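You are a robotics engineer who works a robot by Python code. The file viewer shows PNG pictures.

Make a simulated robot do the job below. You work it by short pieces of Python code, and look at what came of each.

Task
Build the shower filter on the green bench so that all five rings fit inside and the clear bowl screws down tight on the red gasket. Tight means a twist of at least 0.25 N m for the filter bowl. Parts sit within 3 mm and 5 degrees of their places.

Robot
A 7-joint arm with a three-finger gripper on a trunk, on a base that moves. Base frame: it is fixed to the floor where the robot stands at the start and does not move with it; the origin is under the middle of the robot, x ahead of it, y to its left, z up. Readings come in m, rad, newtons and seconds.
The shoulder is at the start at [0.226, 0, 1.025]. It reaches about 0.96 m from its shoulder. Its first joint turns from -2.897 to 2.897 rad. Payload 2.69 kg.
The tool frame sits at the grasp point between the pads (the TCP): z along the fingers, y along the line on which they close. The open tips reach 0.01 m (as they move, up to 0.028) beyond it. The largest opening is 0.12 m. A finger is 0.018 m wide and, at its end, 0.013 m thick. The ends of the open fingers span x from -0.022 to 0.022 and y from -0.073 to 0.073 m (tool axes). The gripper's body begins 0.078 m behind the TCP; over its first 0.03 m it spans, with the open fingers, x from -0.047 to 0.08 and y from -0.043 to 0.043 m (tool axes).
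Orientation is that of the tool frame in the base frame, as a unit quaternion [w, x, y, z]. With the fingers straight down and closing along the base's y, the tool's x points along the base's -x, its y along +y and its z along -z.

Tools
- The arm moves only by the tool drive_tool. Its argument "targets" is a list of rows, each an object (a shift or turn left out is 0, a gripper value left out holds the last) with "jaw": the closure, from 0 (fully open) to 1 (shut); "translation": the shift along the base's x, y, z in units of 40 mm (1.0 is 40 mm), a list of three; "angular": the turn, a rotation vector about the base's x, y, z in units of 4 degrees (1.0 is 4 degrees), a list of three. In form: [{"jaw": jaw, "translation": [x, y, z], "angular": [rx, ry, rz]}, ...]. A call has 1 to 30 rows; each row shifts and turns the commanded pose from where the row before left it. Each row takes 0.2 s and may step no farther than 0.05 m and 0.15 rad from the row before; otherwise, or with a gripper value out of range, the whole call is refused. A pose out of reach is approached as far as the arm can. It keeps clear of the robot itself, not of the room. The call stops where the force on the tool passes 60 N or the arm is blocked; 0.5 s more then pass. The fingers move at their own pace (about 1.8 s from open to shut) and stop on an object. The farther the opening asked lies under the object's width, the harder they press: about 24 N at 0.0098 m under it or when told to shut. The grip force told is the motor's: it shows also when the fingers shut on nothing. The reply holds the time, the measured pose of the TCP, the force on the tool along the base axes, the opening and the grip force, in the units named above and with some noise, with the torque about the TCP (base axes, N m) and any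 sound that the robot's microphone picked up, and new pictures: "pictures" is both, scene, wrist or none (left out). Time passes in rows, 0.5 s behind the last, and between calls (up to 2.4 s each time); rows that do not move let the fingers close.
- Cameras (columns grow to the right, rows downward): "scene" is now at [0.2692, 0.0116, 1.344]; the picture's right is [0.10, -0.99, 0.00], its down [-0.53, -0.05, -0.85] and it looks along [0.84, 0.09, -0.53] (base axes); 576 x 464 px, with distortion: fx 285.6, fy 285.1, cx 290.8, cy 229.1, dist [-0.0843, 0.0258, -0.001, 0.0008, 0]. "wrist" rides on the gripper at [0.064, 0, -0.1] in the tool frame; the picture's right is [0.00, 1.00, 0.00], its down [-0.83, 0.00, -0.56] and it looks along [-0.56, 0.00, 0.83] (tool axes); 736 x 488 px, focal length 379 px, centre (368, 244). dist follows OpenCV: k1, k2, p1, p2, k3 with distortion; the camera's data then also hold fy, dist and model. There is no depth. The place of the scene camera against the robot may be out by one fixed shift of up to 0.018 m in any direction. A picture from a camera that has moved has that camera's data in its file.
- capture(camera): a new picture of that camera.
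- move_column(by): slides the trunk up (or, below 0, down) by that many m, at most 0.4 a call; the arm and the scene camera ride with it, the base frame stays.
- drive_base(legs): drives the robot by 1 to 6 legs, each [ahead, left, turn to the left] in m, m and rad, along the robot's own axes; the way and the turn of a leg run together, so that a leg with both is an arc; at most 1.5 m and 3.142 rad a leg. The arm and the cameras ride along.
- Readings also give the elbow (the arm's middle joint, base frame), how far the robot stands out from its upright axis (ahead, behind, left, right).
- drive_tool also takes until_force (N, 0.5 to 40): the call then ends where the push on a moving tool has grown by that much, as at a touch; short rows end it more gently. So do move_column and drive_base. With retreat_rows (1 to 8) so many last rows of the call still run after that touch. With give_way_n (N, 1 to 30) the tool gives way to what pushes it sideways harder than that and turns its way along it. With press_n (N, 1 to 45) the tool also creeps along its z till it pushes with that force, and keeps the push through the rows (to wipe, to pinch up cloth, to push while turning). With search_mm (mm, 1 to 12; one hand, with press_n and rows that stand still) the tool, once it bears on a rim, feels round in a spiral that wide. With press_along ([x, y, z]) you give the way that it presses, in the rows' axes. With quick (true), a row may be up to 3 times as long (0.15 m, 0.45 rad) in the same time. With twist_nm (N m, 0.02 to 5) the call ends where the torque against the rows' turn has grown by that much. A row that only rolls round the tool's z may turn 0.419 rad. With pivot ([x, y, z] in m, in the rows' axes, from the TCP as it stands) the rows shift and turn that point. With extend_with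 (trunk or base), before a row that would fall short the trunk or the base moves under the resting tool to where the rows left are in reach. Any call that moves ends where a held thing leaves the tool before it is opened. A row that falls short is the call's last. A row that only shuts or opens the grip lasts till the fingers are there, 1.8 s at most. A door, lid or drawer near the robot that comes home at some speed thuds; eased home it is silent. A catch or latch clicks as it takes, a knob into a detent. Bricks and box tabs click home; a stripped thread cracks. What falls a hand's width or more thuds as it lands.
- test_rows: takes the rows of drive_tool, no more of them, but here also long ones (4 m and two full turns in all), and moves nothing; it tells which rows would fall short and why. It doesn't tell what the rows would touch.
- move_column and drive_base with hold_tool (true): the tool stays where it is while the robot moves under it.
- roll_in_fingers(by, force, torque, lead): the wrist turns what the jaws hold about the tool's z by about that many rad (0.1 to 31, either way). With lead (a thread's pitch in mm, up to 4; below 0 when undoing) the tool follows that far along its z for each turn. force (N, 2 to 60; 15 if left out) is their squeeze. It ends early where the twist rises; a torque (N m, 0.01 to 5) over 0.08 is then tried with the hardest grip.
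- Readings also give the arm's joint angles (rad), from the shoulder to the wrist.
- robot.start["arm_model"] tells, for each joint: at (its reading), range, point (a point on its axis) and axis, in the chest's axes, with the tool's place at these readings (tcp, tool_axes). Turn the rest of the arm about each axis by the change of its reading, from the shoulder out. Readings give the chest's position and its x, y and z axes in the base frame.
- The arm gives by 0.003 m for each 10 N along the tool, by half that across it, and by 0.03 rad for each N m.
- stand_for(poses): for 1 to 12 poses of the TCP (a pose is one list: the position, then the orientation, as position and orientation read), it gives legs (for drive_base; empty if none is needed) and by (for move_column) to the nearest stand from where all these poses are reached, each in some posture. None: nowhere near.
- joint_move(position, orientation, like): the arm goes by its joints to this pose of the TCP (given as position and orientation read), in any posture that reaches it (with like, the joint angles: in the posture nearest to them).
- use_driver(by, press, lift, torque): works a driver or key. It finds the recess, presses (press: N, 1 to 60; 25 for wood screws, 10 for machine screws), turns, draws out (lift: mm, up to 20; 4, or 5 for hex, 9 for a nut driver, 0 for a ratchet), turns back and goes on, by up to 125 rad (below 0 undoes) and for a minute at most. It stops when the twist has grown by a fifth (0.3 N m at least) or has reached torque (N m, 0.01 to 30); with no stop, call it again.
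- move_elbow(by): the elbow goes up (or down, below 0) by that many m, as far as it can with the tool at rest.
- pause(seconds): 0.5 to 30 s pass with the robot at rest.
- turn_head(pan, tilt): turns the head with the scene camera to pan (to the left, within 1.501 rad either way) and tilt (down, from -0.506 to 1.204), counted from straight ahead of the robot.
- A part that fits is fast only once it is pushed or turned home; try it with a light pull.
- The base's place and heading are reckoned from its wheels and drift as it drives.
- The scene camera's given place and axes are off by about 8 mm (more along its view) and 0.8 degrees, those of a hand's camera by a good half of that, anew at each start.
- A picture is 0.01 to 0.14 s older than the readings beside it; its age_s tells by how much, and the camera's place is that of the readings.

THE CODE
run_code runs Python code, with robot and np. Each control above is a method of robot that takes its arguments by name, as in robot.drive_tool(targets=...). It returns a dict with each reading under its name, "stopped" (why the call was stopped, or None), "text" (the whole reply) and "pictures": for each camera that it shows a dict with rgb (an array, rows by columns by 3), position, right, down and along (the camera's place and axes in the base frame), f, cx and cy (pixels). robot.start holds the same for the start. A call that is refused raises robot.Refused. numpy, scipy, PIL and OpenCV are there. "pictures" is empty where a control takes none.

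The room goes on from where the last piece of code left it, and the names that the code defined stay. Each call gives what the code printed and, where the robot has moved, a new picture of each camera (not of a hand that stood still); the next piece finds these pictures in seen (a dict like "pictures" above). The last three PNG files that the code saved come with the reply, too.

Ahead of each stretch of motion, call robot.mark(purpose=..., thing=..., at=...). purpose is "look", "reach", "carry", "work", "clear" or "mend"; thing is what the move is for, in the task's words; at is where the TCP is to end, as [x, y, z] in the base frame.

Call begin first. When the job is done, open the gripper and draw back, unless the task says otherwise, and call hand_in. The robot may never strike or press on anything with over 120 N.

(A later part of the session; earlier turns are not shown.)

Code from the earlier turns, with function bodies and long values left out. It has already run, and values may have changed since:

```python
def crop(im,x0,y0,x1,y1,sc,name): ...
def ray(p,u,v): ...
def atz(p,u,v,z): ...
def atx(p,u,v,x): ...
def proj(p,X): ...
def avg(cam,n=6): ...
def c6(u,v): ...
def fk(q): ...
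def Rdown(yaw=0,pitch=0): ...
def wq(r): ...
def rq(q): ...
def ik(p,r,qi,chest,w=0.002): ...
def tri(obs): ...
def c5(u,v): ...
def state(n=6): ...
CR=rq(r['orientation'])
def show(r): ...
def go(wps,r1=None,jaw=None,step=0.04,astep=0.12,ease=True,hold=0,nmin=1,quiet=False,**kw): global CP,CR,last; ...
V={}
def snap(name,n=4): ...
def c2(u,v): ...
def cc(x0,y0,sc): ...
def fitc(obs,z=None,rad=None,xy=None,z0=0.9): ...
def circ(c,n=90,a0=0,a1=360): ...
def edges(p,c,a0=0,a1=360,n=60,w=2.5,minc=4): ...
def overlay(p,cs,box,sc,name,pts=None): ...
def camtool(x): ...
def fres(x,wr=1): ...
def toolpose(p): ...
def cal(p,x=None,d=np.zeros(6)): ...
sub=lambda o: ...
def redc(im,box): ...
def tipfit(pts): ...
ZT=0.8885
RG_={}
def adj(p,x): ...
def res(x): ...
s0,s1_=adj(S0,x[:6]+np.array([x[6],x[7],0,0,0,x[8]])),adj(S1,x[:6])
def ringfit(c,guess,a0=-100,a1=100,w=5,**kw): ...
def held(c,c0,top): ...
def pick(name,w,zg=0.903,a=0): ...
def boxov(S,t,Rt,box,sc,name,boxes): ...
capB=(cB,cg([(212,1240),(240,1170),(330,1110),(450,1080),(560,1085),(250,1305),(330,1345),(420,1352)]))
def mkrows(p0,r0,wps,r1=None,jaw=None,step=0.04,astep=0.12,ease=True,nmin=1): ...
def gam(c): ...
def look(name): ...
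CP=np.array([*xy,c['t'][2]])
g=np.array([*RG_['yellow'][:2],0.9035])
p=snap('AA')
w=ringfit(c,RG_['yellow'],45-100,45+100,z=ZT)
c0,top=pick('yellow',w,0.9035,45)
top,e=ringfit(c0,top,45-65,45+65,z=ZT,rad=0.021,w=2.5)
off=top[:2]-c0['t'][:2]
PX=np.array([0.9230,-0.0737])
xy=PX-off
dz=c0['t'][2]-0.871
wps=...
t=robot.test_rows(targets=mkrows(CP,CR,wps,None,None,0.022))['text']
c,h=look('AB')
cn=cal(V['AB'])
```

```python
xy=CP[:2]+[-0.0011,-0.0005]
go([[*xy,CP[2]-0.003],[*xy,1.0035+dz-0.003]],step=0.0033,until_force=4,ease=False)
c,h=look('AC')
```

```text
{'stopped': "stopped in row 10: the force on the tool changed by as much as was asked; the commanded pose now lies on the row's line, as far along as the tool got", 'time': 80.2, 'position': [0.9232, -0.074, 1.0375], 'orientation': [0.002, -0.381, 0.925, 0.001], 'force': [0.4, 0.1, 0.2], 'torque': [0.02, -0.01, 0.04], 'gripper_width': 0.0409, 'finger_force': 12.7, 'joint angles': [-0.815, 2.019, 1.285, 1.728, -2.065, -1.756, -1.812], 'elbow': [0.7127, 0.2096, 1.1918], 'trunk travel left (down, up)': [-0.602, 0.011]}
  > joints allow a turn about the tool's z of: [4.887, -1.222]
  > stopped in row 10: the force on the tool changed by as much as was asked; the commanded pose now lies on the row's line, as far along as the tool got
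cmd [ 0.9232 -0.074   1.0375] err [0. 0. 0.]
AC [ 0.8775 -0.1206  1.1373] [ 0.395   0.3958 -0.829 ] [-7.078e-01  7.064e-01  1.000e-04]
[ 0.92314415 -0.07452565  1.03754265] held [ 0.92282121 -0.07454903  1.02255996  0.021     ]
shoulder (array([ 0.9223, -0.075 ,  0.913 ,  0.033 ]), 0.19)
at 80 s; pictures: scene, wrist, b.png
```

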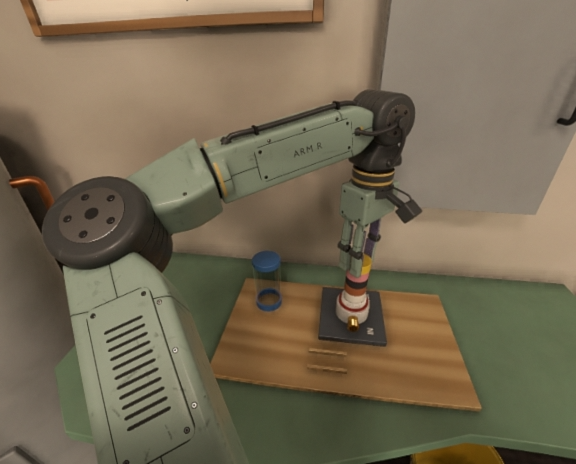

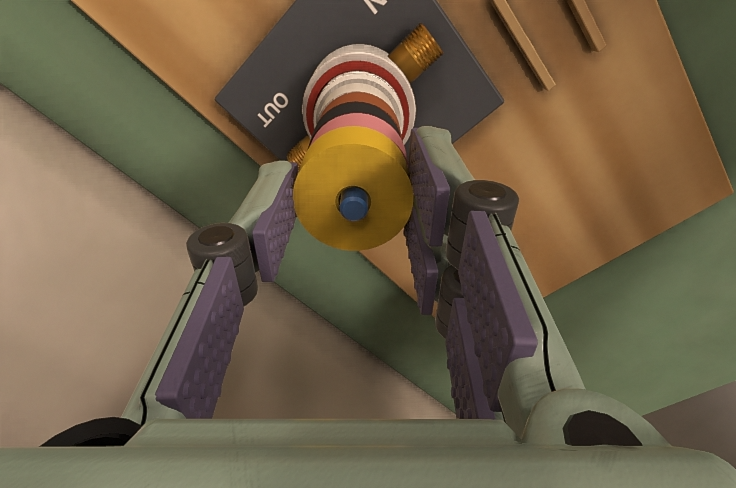

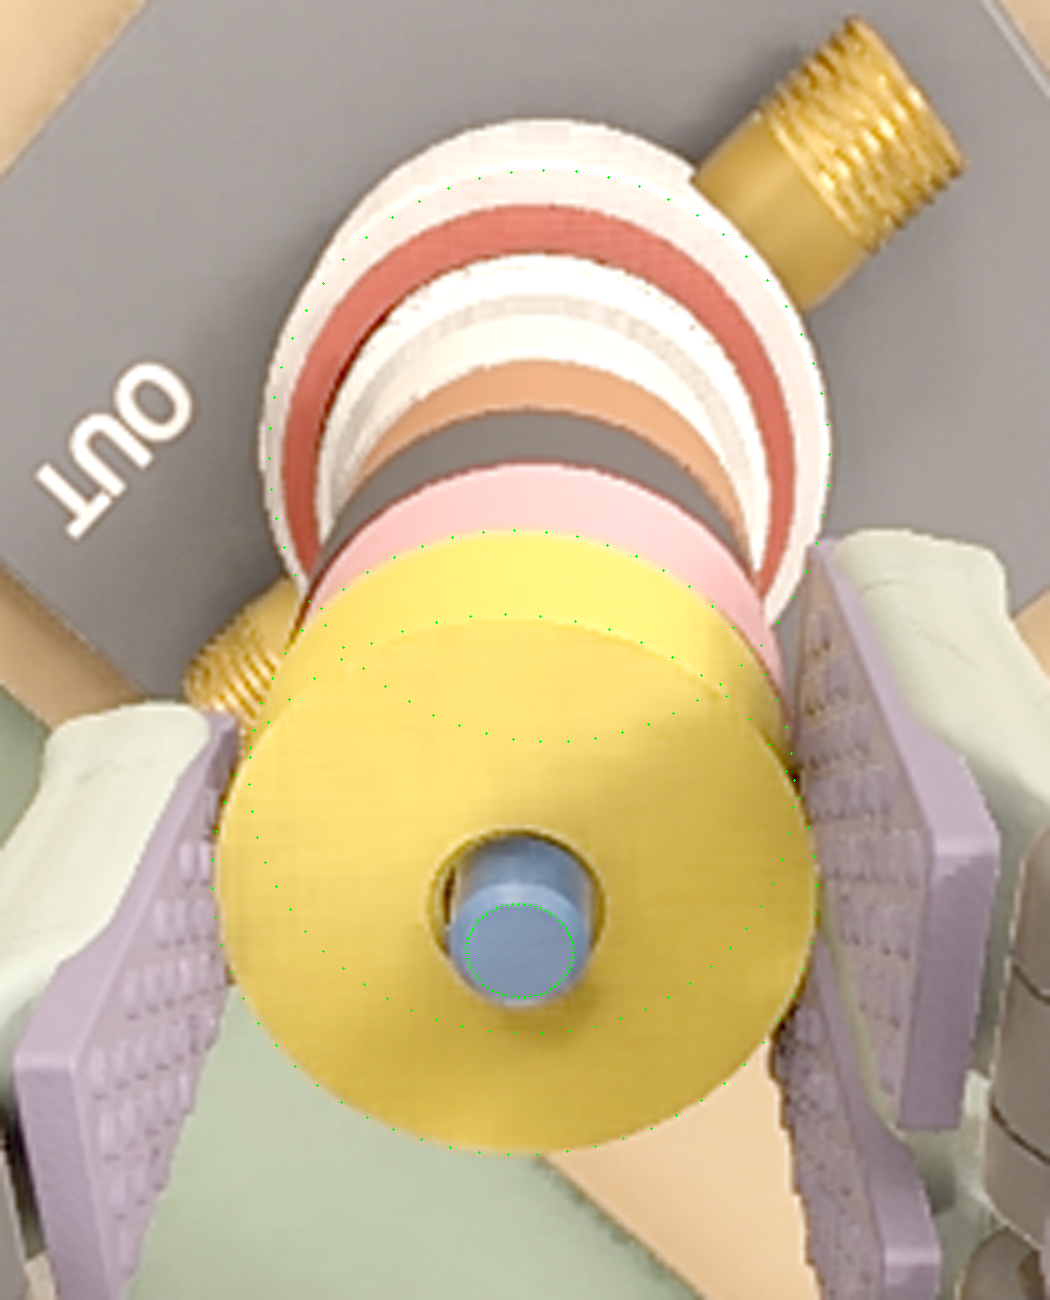

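```python
print('panel',tri([(cal(V['AB']),(117,392)),(s1_,(366.5,204))]))
crop(V['AB']['rgb'],0,320,160,450,6,'c.png')
for nm,a in (('AA',45),('C2',0),('R',0),('W',45)):
    cx=cal(V[nm]);d=np.degrees(np.arctan2(*(cx['position'][:2]-[0.9487,0.1058])[::-1]))
    print(nm,ringfit(cx,[0.9487,0.1058,0.871,0.0285],d-70,d+70,z=0.871,w=4))
cx=cal(V['AA']);b=ringfit(cx,[0.9487,0.1058,0.871,0.0285],213-70,213+70,z=0.871,w=4)[0]
overlay(cx,[b,[*b[:2],0.883,0.0245],[*b[:2],0.871,0.0245]],(220,280,380,420),7,'a.png')
crop(V['W']['rgb'],0,0,210,130,7,'b.png')
cP=cal(V['P']);print(fitc([capB],xy=b[:2],z0=.99))
```

```text
panel (array([ 1.0265, -0.0912,  1.085 ]), [[1.2, -2.6], [-0.1, -0.4]])
AA (array([0.9474, 0.107 , 0.871 , 0.0287]), 0.11)
C2 (array([0.9471, 0.107 , 0.871 , 0.0286]), 0.1)
R (array([0.9476, 0.1052, 0.871 , 0.0288]), 0.1)
W (array([0.9483, 0.1043, 0.871 , 0.0282]), 0.41)
(array([0.9474, 0.107 , 0.9895, 0.0282]), 0.99)
at 80 s; pictures: c.png, a.png, b.png
```

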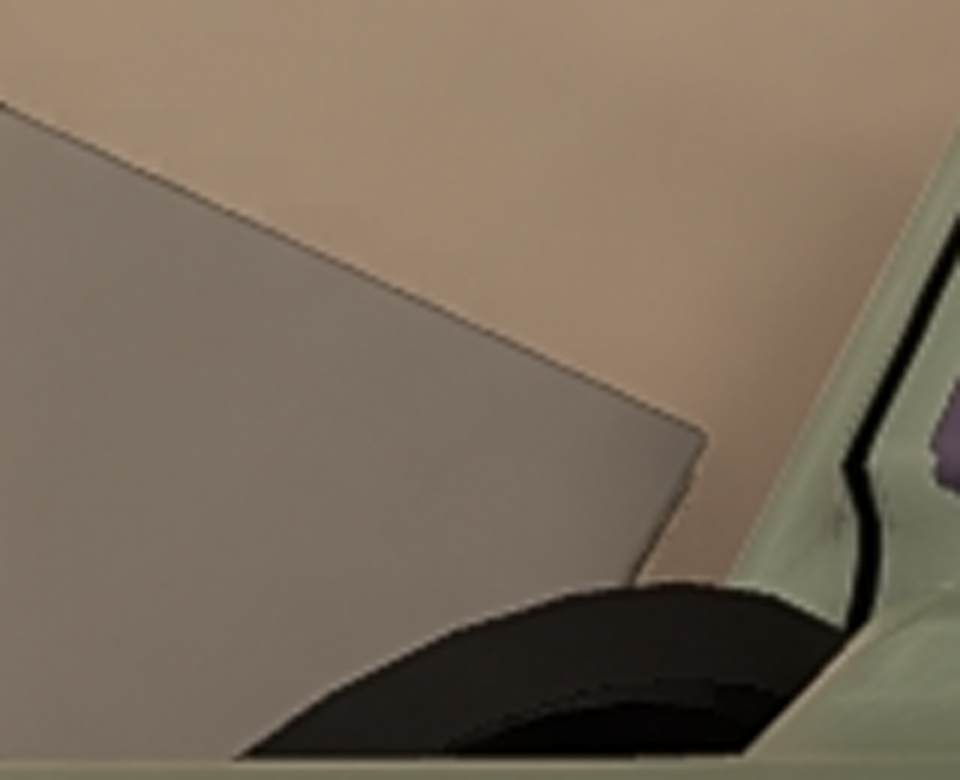

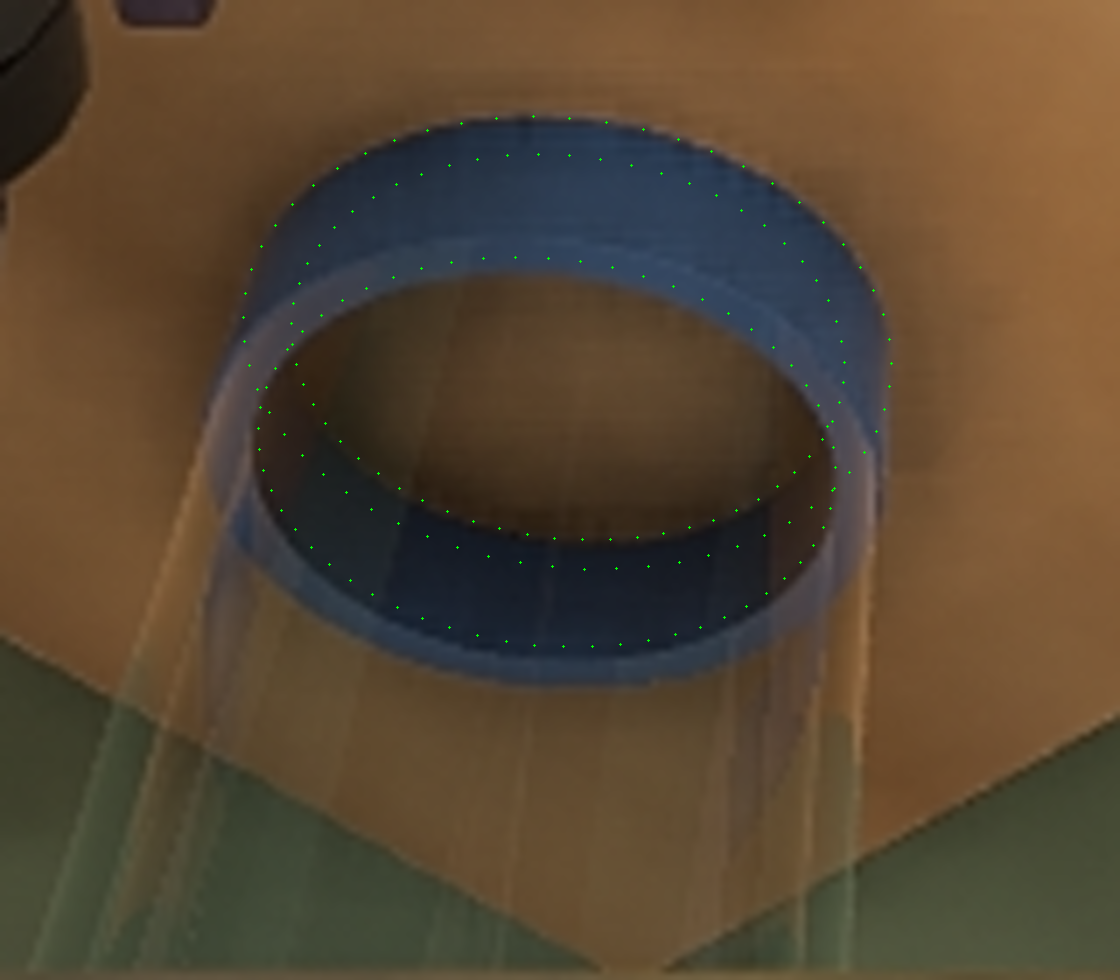

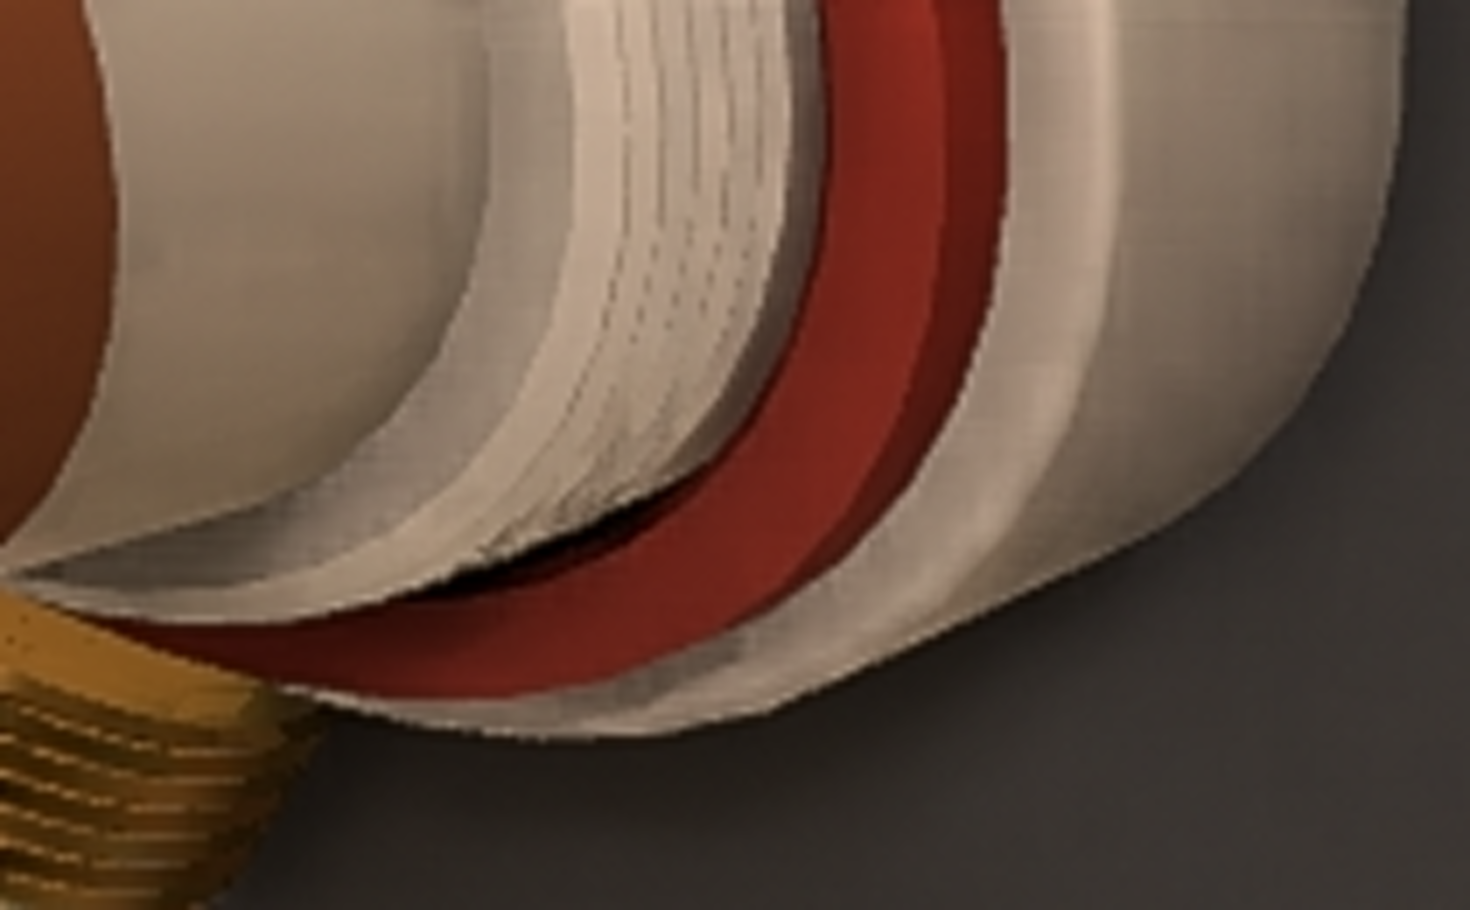

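```python
RBW=Rdown(100);g=np.array([0.9478,0.106,0.982])
CP=np.array([*xy,c['t'][2]])
wps=[[0.9225,-0.073,1.06],[0.927,-0.045,1.076],[0.942,0.065,1.07],[g[0],g[1],1.045],[g[0],g[1],1.028]]
rows=mkrows(CP,CR,wps,RBW,None,0.024)
tr=lambda v:{'translation':(np.array(v)/0.04).tolist()}
t=robot.test_rows(targets=rows+[tr([0,0,-0.046]),tr([0,0,0.1]),tr([-0.008,-0.06,0.07]),tr([-0.0168,-0.12,0]),tr([0,0,-0.12])])['text'];print(t)
assert t.startswith('every')
robot.mark(purpose="clear",thing="yellow ring",at=[0.923,-0.07,1.065])
last=robot.drive_tool(targets=[{'jaw':0.56}])
robot.mark(purpose="reach",thing="clear bowl",at=g.tolist())
go(wps,RBW,jaw=0.37,step=0.024)
p=snap('AD');c=cal(p);print(c['t'])
w=ringfit(c,[*g[:2],0.989,0.0285],100-80,100+80,z=0.989,w=7);print(w)
overlay(c,[w[0],[*w[0][:2],0.871,0.0287]],(220,20,500,320),4,'b.png')
```

```text
every row is in reach
{'stopped': None, 'time': 83.4, 'position': [0.9499, 0.1069, 1.0267], 'orientation': [0.002, 0.765, -0.644, 0.0], 'force': [1.4, 0.1, -0.2], 'torque': [-0.02, -0.02, 0.02], 'gripper_width': 0.0754, 'finger_force': 0.0, 'joint angles': [-1.124, 1.988, 1.332, 1.632, -2.012, -1.765, -2.351], 'elbow': [0.641, 0.2812, 1.1783], 'trunk travel left (down, up)': [-0.602, 0.011]}
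  > joints allow a turn about the tool's z of: [5.411, -0.698]
cmd [0.9478 0.106  1.028 ] err [ 0.0021  0.0009 -0.0013]
AD [0.961  0.0421 1.1283] [-0.099   0.5451 -0.8325] [-0.9843 -0.1766  0.0013]
[0.94978691 0.105891   1.0274347 ]
(array([0.9498, 0.1075, 0.989 , 0.0289]), 0.14)
at 83 s; pictures: scene, wrist, b.png
```

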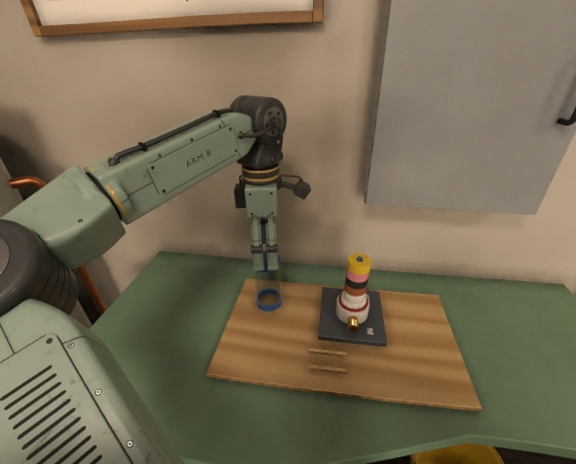

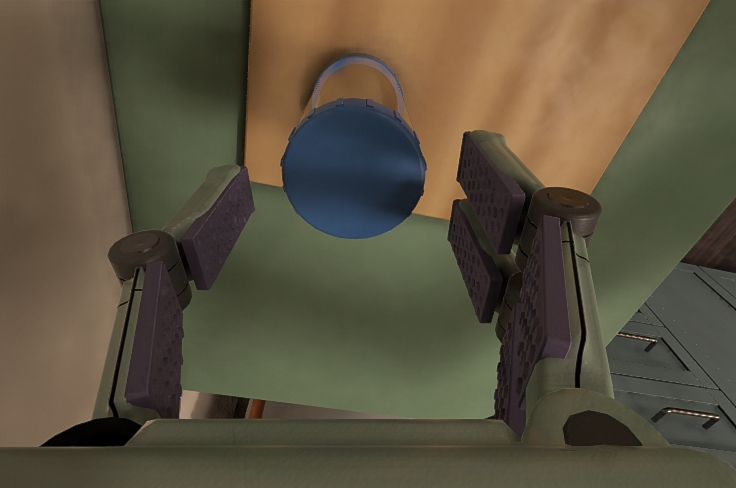

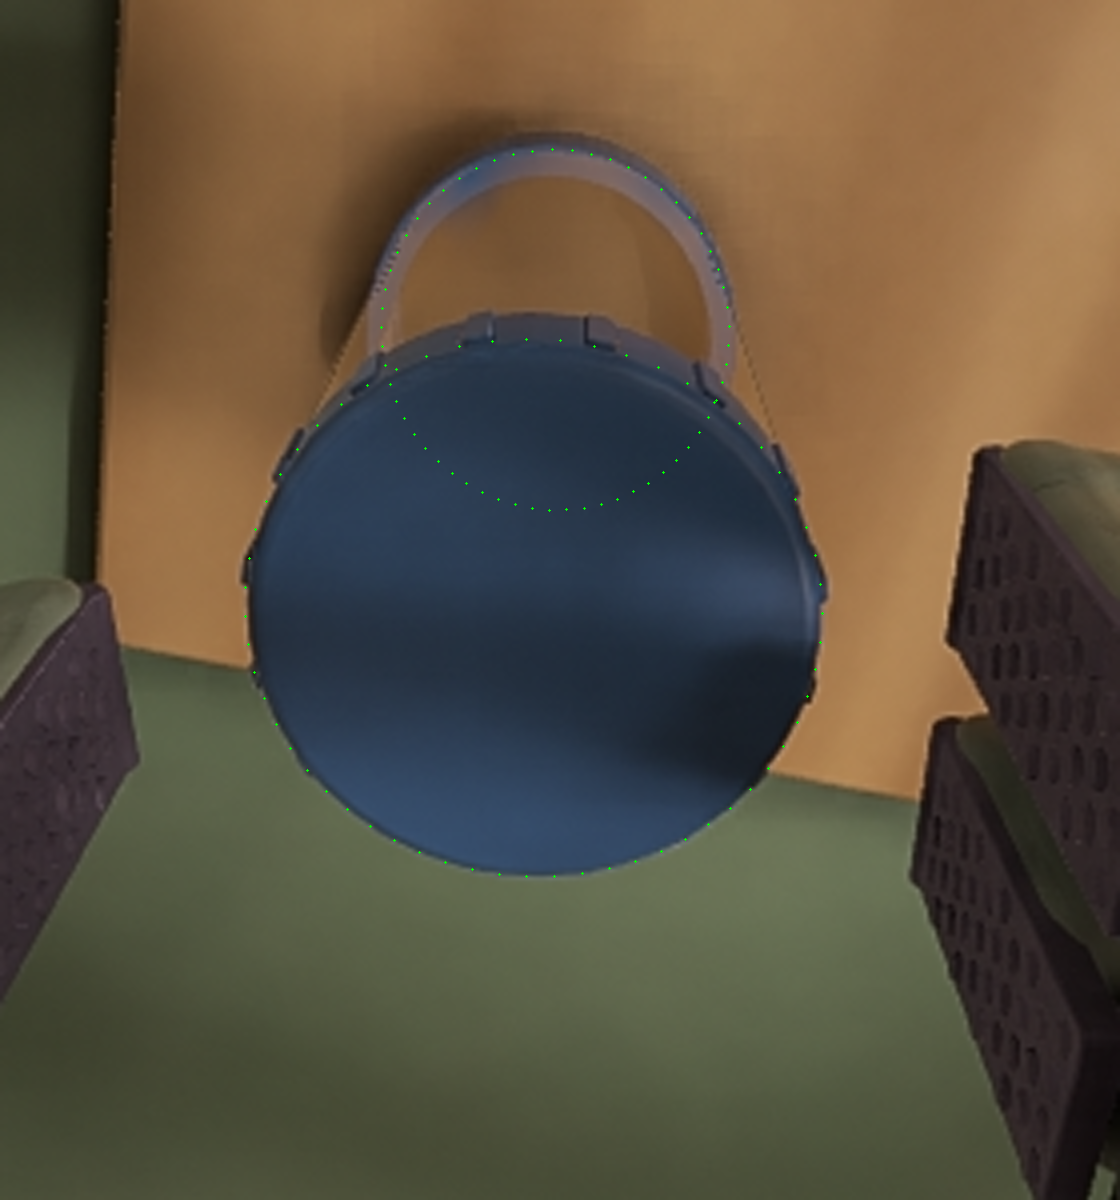

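```python
p=snap('AE');c=cal(p);w2=ringfit(c,w[0],20,180,z=0.989,w=4);print(w2)
print('bottom',ringfit(c,[0.950,0.105,0.871,0.0287],280-70,280+70,z=0.871,rad=0.0287,w=2.5))
assert np.linalg.norm(w2[0][:2]-w[0][:2])<0.001 and w2[1]<0.35
xy=CP[:2]+[0.0005,0.0005]
go([[*xy,0.983]],step=0.016,quiet=True);assert not last['stopped']
last=robot.drive_tool(targets=[{'jaw':0.61}]);show(last)
p=snap('AF');c0=cal(p);print(c0['t'],c0['Rt'].apply([0,0,1]))
bot,e=ringfit(c0,[*(c0['t'][:2]+[0.0002,-0.001]),0.871,0.0287],280-60,280+60,z=0.871,rad=0.0287,w=3.5);print(bot,e)
top,e=ringfit(c0,[*(c0['t'][:2]+[0,0.001]),0.990,0.0287],100-50,100+50,z=0.990,rad=0.0287,w=6);print(top,e)
overlay(c0,[top,bot],(220,50,500,350),4,'b.png')
```

```text
AE [0.961  0.0421 1.1283] [-0.099   0.5451 -0.8325] [-0.9843 -0.1766  0.0013]
(array([0.9498, 0.1074, 0.989 , 0.0289]), 0.15)
bottom (array([0.9501, 0.1054, 0.871 , 0.0287]), 0.59)
{'stopped': None, 'time': 85.6, 'position': [0.9485, 0.107, 0.9819], 'orientation': [0.002, 0.765, -0.644, 0.0], 'force': [1.4, 0.0, -0.2], 'torque': [0.01, -0.03, -0.01], 'gripper_width': 0.056, 'finger_force': 20.2, 'joint angles': [-1.138, 1.923, 1.374, 1.703, -1.951, -1.707, -2.377], 'elbow': [0.6438, 0.2907, 1.1554], 'trunk travel left (down, up)': [-0.602, 0.011]}
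  > mean force: [-0.12, 0.06, 0.02]
  > joints allow a turn about the tool's z of: [5.411, -0.698]
AF [0.961  0.0443 1.0824] [-0.0974  0.5462 -0.8319] [-9.846e-01 -1.749e-01  5.000e-04]
[0.94914637 0.10708564 0.98210602] [-0.00107097 -0.00158708 -0.99999817]
[0.9496 0.108  0.871  0.0287] 0.17
[0.9489 0.1068 0.99   0.0287] 0.09
at 86 s; pictures: scene, wrist, b.png
```

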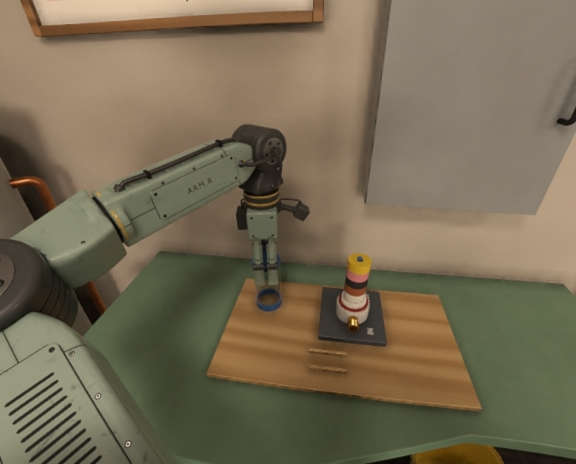

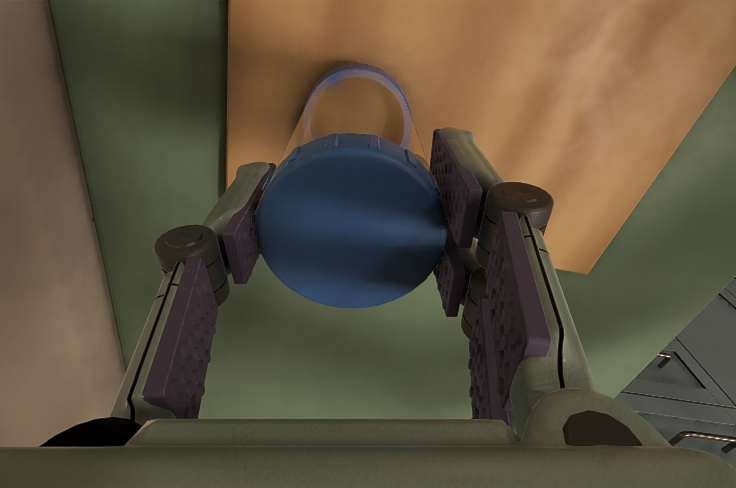

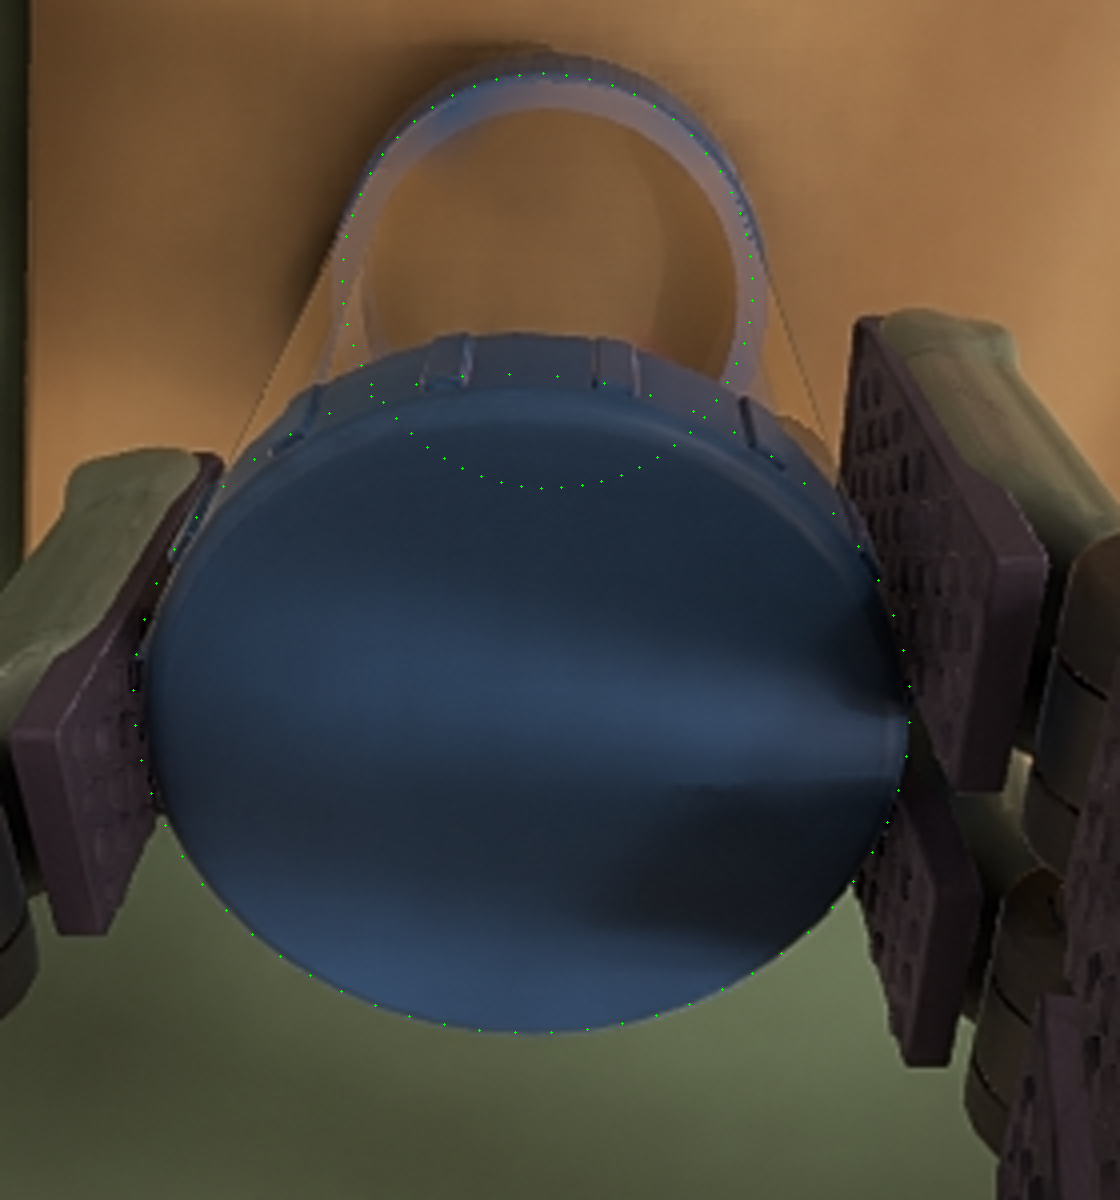

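```python
kk=cc(220,50,4)
ci=fitc([(c0,kk([(367,240),(385,190),(430,140),(490,114),(550,108),(620,120),(680,158),(720,215),(737,290),(730,360)]))],z=0.8845)[0]
ci,e=ringfit(c0,ci,280-85,280+85,z=0.8845,w=1.5);print('collar inner',ci,e)
dzb=c0['t'][2]-0.871
xy=np.array([0.9228,-0.0738])
robot.mark(purpose="carry",thing="clear bowl",at=[*xy.tolist(),1.037])
wps=[CP+[0,0,0.05],[0.945,0.08,1.118],[0.936,0.015,1.151],[0.925,-0.06,1.153],[*xy,1.149],[*xy,1.139]]
t=robot.test_rows(targets=mkrows(CP,CR,wps,None,None,0.02))['text'];print(t)
assert t.startswith('every')
go(wps,step=0.02)
p=snap('AG');c=cal(p);print(c['t'],c['Rt'].apply([0,0,1]))
h=held(c,c0,ci);print('pred',h);h2,e=ringfit(c,h,280-85,280+85,z=h[2],w=2);print('meas',h2,e)
overlay(c,[h,[*PX,1.0215,0.021],[*PX,0.9136,0.0328]],(270,0,450,180),6,'b.png')
```

```text
collar inner [0.9493 0.1058 0.8845 0.0247] 0.13
every row is in reach
{'stopped': None, 'time': 89.5, 'position': [0.923, -0.0753, 1.1375], 'orientation': [0.002, 0.765, -0.644, 0.0], 'force': [-0.3, -0.1, -1.5], 'torque': [0.01, -0.06, -0.04], 'gripper_width': 0.056, 'finger_force': 19.8, 'joint angles': [-0.761, 2.149, 1.203, 1.492, -2.161, -1.922, -2.697], 'elbow': [0.7034, 0.18, 1.2325], 'trunk travel left (down, up)': [-0.602, 0.011]}
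  > joints allow a turn about the tool's z of: [5.76, -0.175]
cmd [ 0.9228 -0.0738  1.139 ] err [ 0.0002 -0.0015 -0.0015]
AG [ 0.9336 -0.1373  1.2376] [-0.0983  0.5462 -0.8319] [-0.9846 -0.1748  0.0016]
[ 0.92266093 -0.07486569  1.13750917] [-0.0018345  -0.00162325 -0.999997  ]
pred [ 0.92273993 -0.07615488  1.03990311  0.0247    ]
meas [ 0.9227 -0.0769  1.0399  0.0242] 0.28
at 89 s; pictures: scene, wrist, b.png
```

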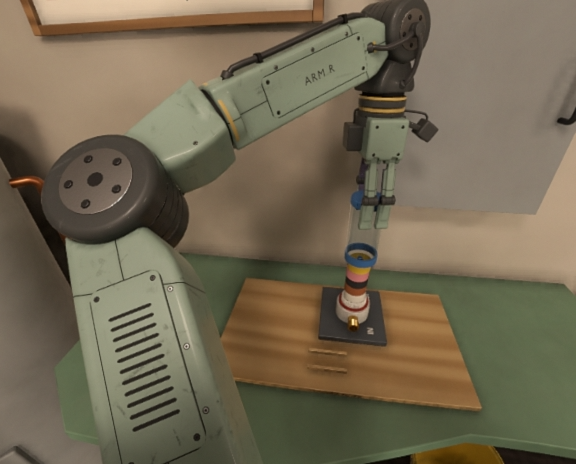

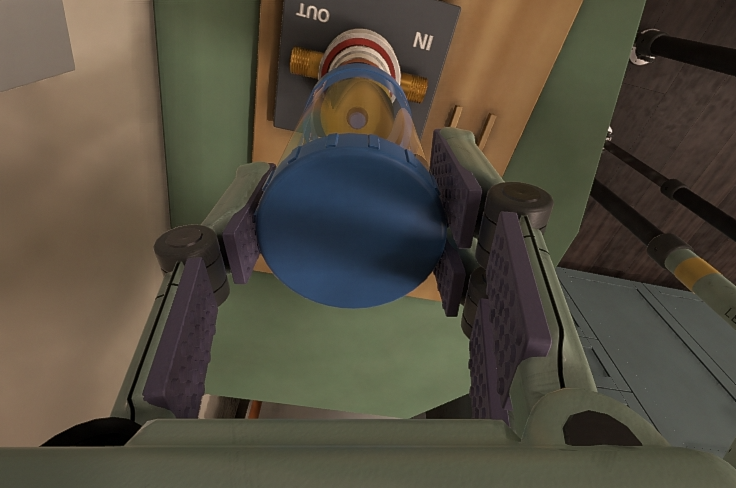

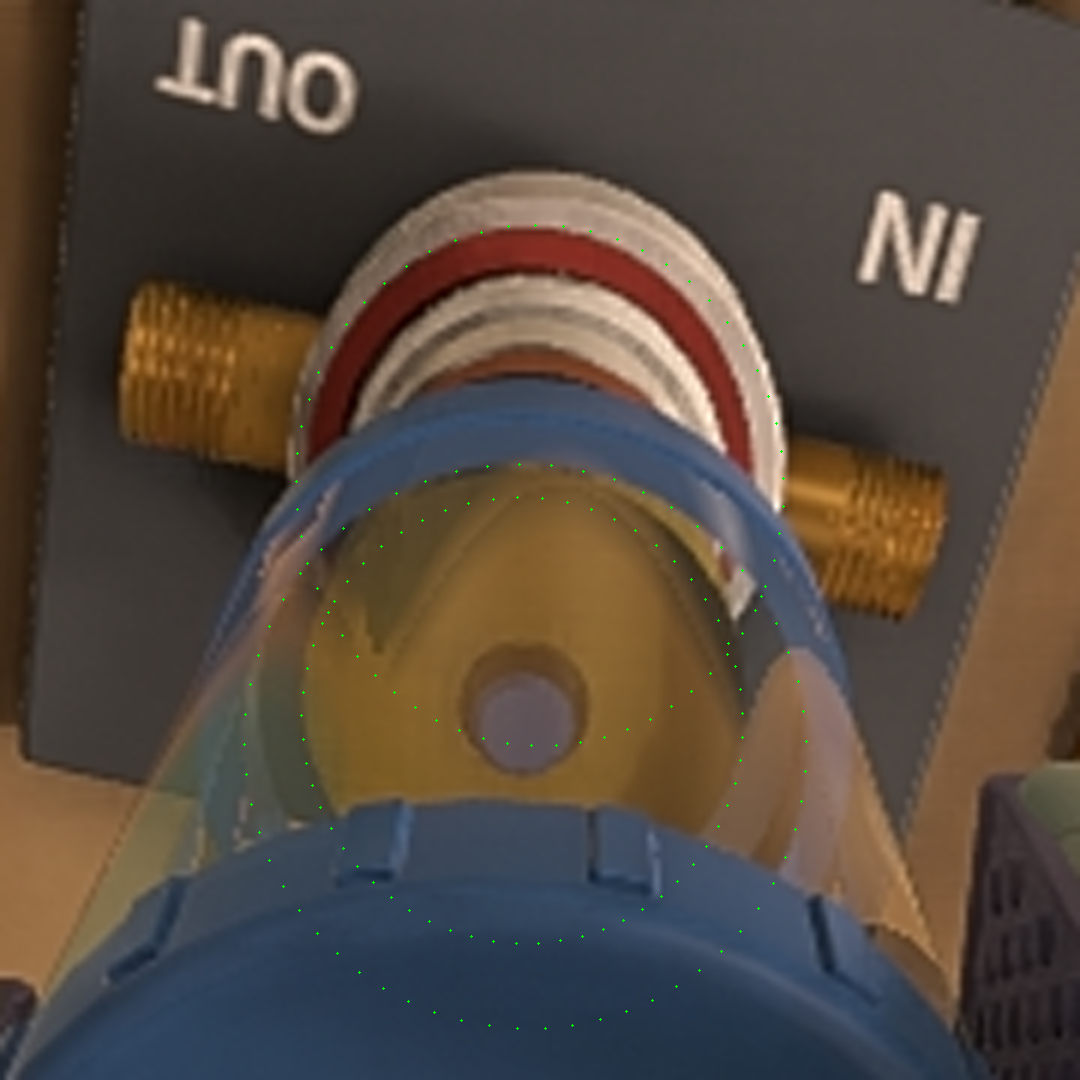

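```python
k6=cc(270,0,6)
print('post top',atz(c,*k6([(524,724)])[0],1.0268),'bore',atz(c,*k6([(524,703)])[0],1.0215))
b0=fitc([(c0,kk([(352,205),(385,145),(430,95),(490,62),(550,52),(620,63),(680,105),(730,170),(758,235)]))],z=0.871,rad=0.0287)[0]
hb=held(c,c0,b0);print(b0,hb,ringfit(c,hb,280-55,280+55,z=hb[2],rad=0.0287,w=2))
print('gasket',fitc([(c,k6([(308,450),(330,365),(390,285),(460,240),(530,229),(600,240),(680,300),(735,390),(752,470)]))],z=0.914,rad=0.03))
Sx=avg('scene',6);crop(Sx['rgb'],325,180,405,335,8,'a.png')
```

```text
post top [ 0.92310002 -0.07597496  1.0268    ] bore [ 0.9232868  -0.07641532  1.0215    ]
[0.9493 0.1056 0.871  0.0287] [ 0.92272961 -0.07635537  1.02640312  0.0287    ] (array([ 0.9229, -0.0769,  1.0264,  0.0287]), 0.43)
gasket (array([ 0.9247, -0.0755,  0.914 ,  0.03  ]), 0.32)
at 89 s; pictures: a.png
```

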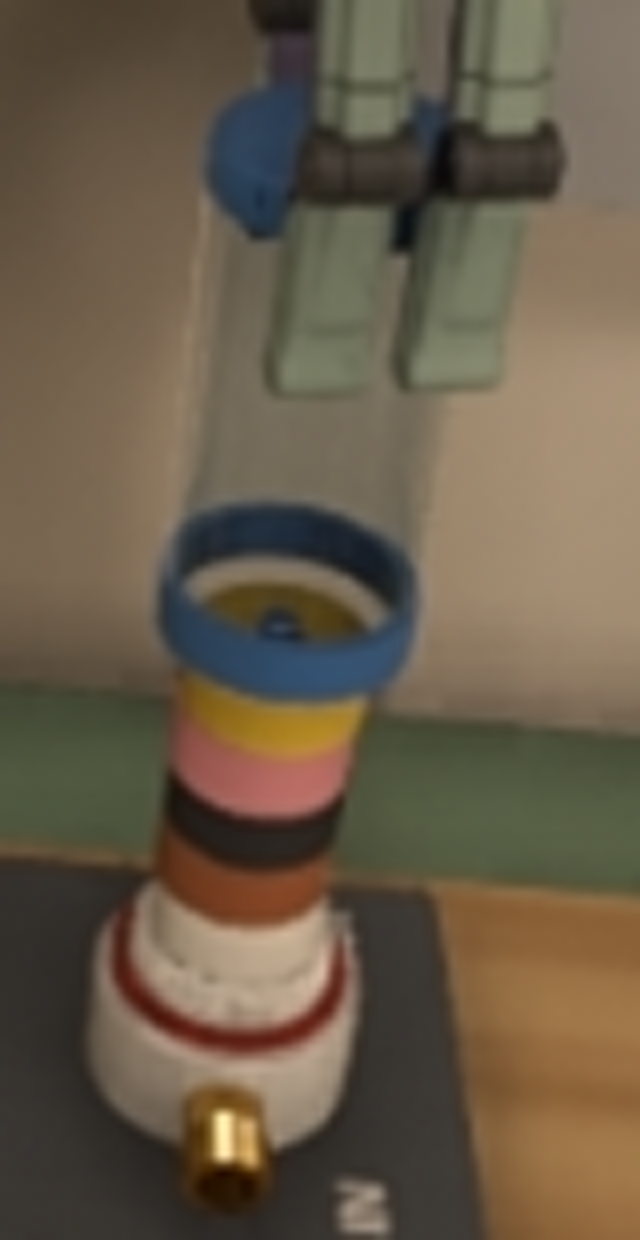

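```python
xy=CP[:2]+[0.0003,0.0004]
go([[*xy,1.132],[*xy,1.049]],step=0.005,until_force=4,ease=False)
p=snap('AH');c=cal(p);print(c['t'],c['Rt'].apply([0,0,1]))
hb=held(c,c0,b0);print(hb,ringfit(c,hb,280-55,280+55,z=hb[2],rad=0.0287,w=2))
print('gasket',ringfit(c,[0.9243,-0.0755,0.914,0.03],280-80,280+80,z=0.914,rad=0.03,w=2.5))
overlay(c,[hb,[0.9233,-0.0755,0.913,0.033]],(270,0,450,180),6,'b.png')
Sx=avg('scene',6);crop(Sx['rgb'],325,220,405,335,10,'a.png')
```

```text
{'stopped': None, 'time': 93.8, 'position': [0.9248, -0.073, 1.0488], 'orientation': [0.002, 0.765, -0.644, 0.0], 'force': [0.1, -0.6, -1.3], 'torque': [-0.02, -0.02, -0.02], 'gripper_width': 0.056, 'finger_force': 20.2, 'joint angles': [-0.812, 2.035, 1.272, 1.698, -2.082, -1.775, -2.759], 'elbow': [0.7157, 0.2049, 1.1947], 'trunk travel left (down, up)': [-0.602, 0.011]}
  > joints allow a turn about the tool's z of: [5.76, -0.175]
cmd [ 0.9231 -0.0734  1.049 ] err [ 0.0017  0.0004 -0.0002]
AH [ 0.9352 -0.1369  1.15  ] [-0.0988  0.5458 -0.8321] [-9.842e-01 -1.768e-01  9.000e-04]
[ 0.92434312 -0.07353184  1.04935104] [-0.00133242 -0.00179442 -0.9999975 ]
[ 0.92446937 -0.07504016  0.93824529  0.0287    ] (array([ 0.9247, -0.0753,  0.9382,  0.0287]), 0.37)
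gasket (array([ 0.9247, -0.0738,  0.914 ,  0.03  ]), 0.26)
at 94 s; pictures: scene, wrist, b.png, a.png
```

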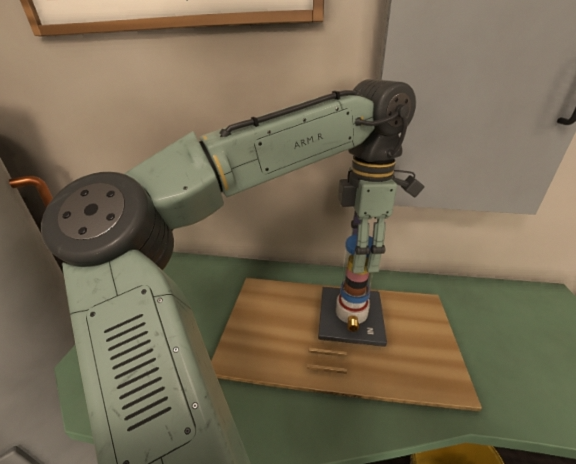

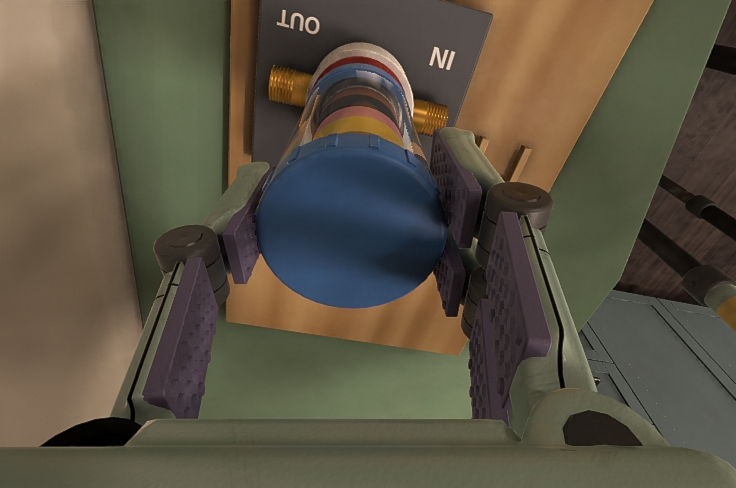

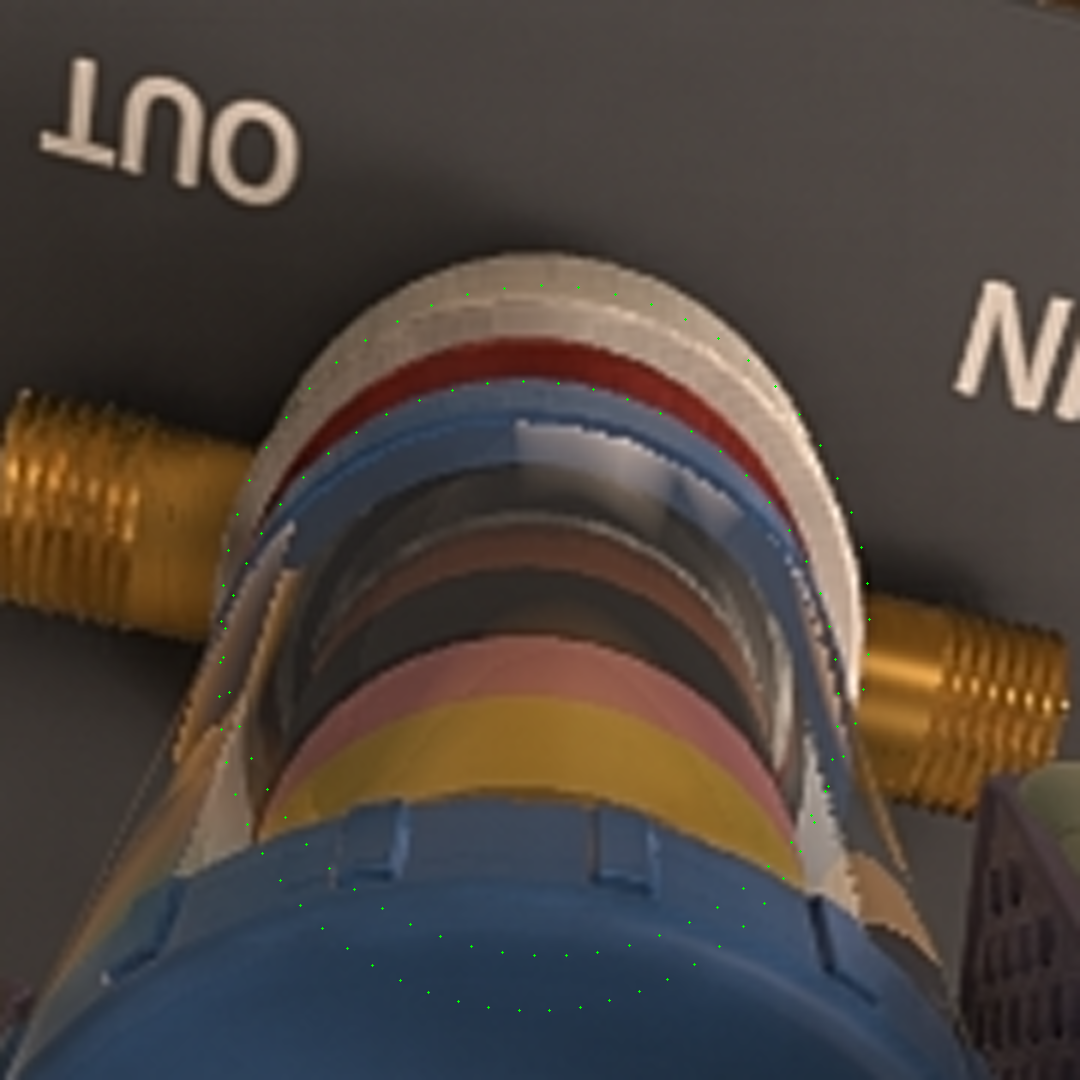

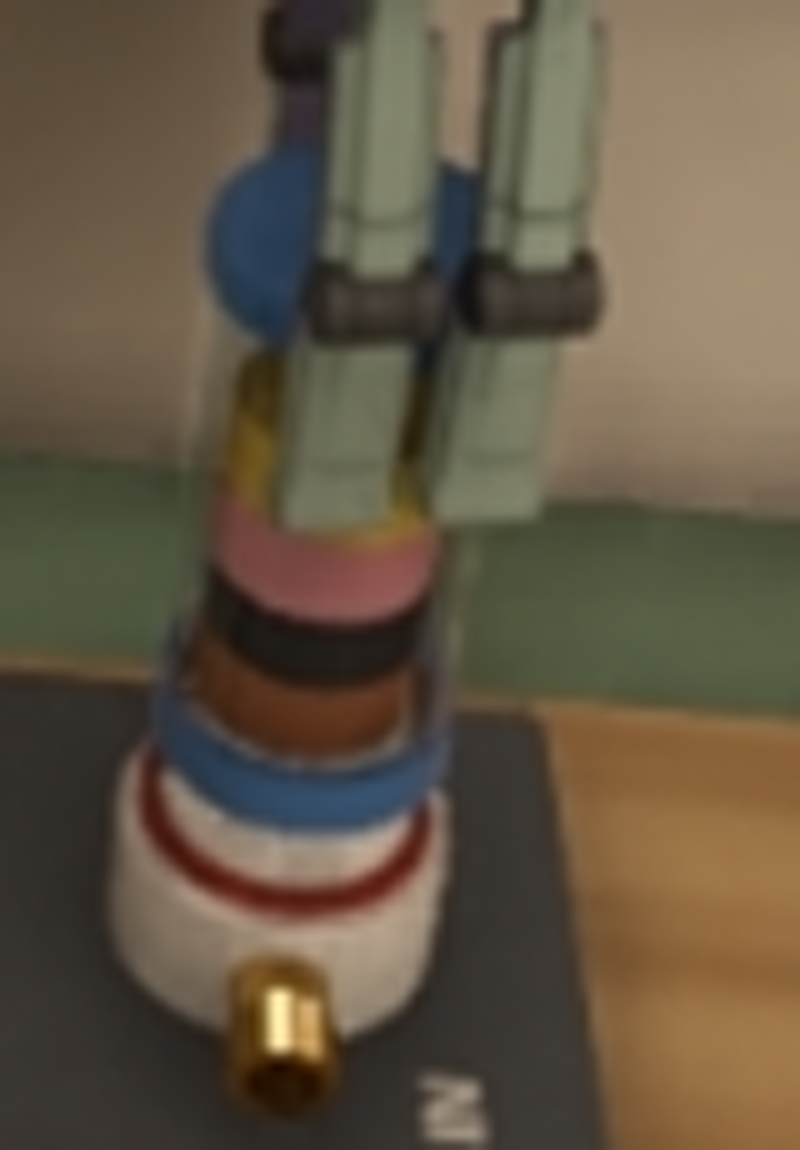

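```python
sh_=fitc([(c,k6([(540,298),(460,308),(400,333),(620,307),(700,338),(795,420),(845,520),(861,600),(221,590)]))],z=0.913,rad=0.0328);print(sh_)
d=sh_[0][:2]-[0.9246,-0.0752];print(d);assert np.linalg.norm(d)<0.002
xy=CP[:2]+0.85*d
go([[*xy,CP[2]-0.004],[*xy,1.029]],step=0.0025,until_force=5,ease=False)
p=snap('AI');c=cal(p);print(c['t'],c['Rt'].apply([0,0,1]))
hb=held(c,c0,b0);print(hb,ringfit(c,hb,280-55,280+55,z=hb[2],rad=0.0287,w=2))
overlay(c,[hb],(270,0,450,180),6,'b.png')
Sx=avg('scene',6);crop(Sx['rgb'],325,220,405,335,10,'a.png')
```

```text
(array([ 0.9234, -0.0747,  0.913 ,  0.0328]), 0.18)
[-0.0012  0.0005]
{'stopped': "stopped in row 7: the force on the tool changed by as much as was asked; the commanded pose now lies on the row's line, as far along as the tool got", 'time': 95.6, 'position': [0.9225, -0.0734, 1.0382], 'orientation': [0.002, 0.765, -0.644, 0.0], 'force': [0.5, -0.5, 0.4], 'torque': [-0.04, 0.0, 0.01], 'gripper_width': 0.056, 'finger_force': 20.0, 'joint angles': [-0.817, 2.019, 1.281, 1.721, -2.068, -1.761, -2.768], 'elbow': [0.7149, 0.2092, 1.1905], 'trunk travel left (down, up)': [-0.601, 0.012]}
  > joints allow a turn about the tool's z of: [5.76, -0.175]
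  > stopped in row 7: the force on the tool changed by as much as was asked; the commanded pose now lies on the row's line, as far along as the tool got
cmd [ 0.9225 -0.0734  1.0382] err [0. 0. 0.]
AI [ 0.9359 -0.1356  1.1385] [-0.0982  0.5447 -0.8329] [-0.9844 -0.176   0.001 ]
[ 0.92356605 -0.07312695  1.03827016] [-0.00120338 -0.00275368 -0.99999548]
[ 0.92370595 -0.07474199  0.92716593  0.0287    ] (array([ 0.9232, -0.0754,  0.9272,  0.0287]), 0.42)
at 96 s; pictures: scene, wrist, b.png, a.png
```

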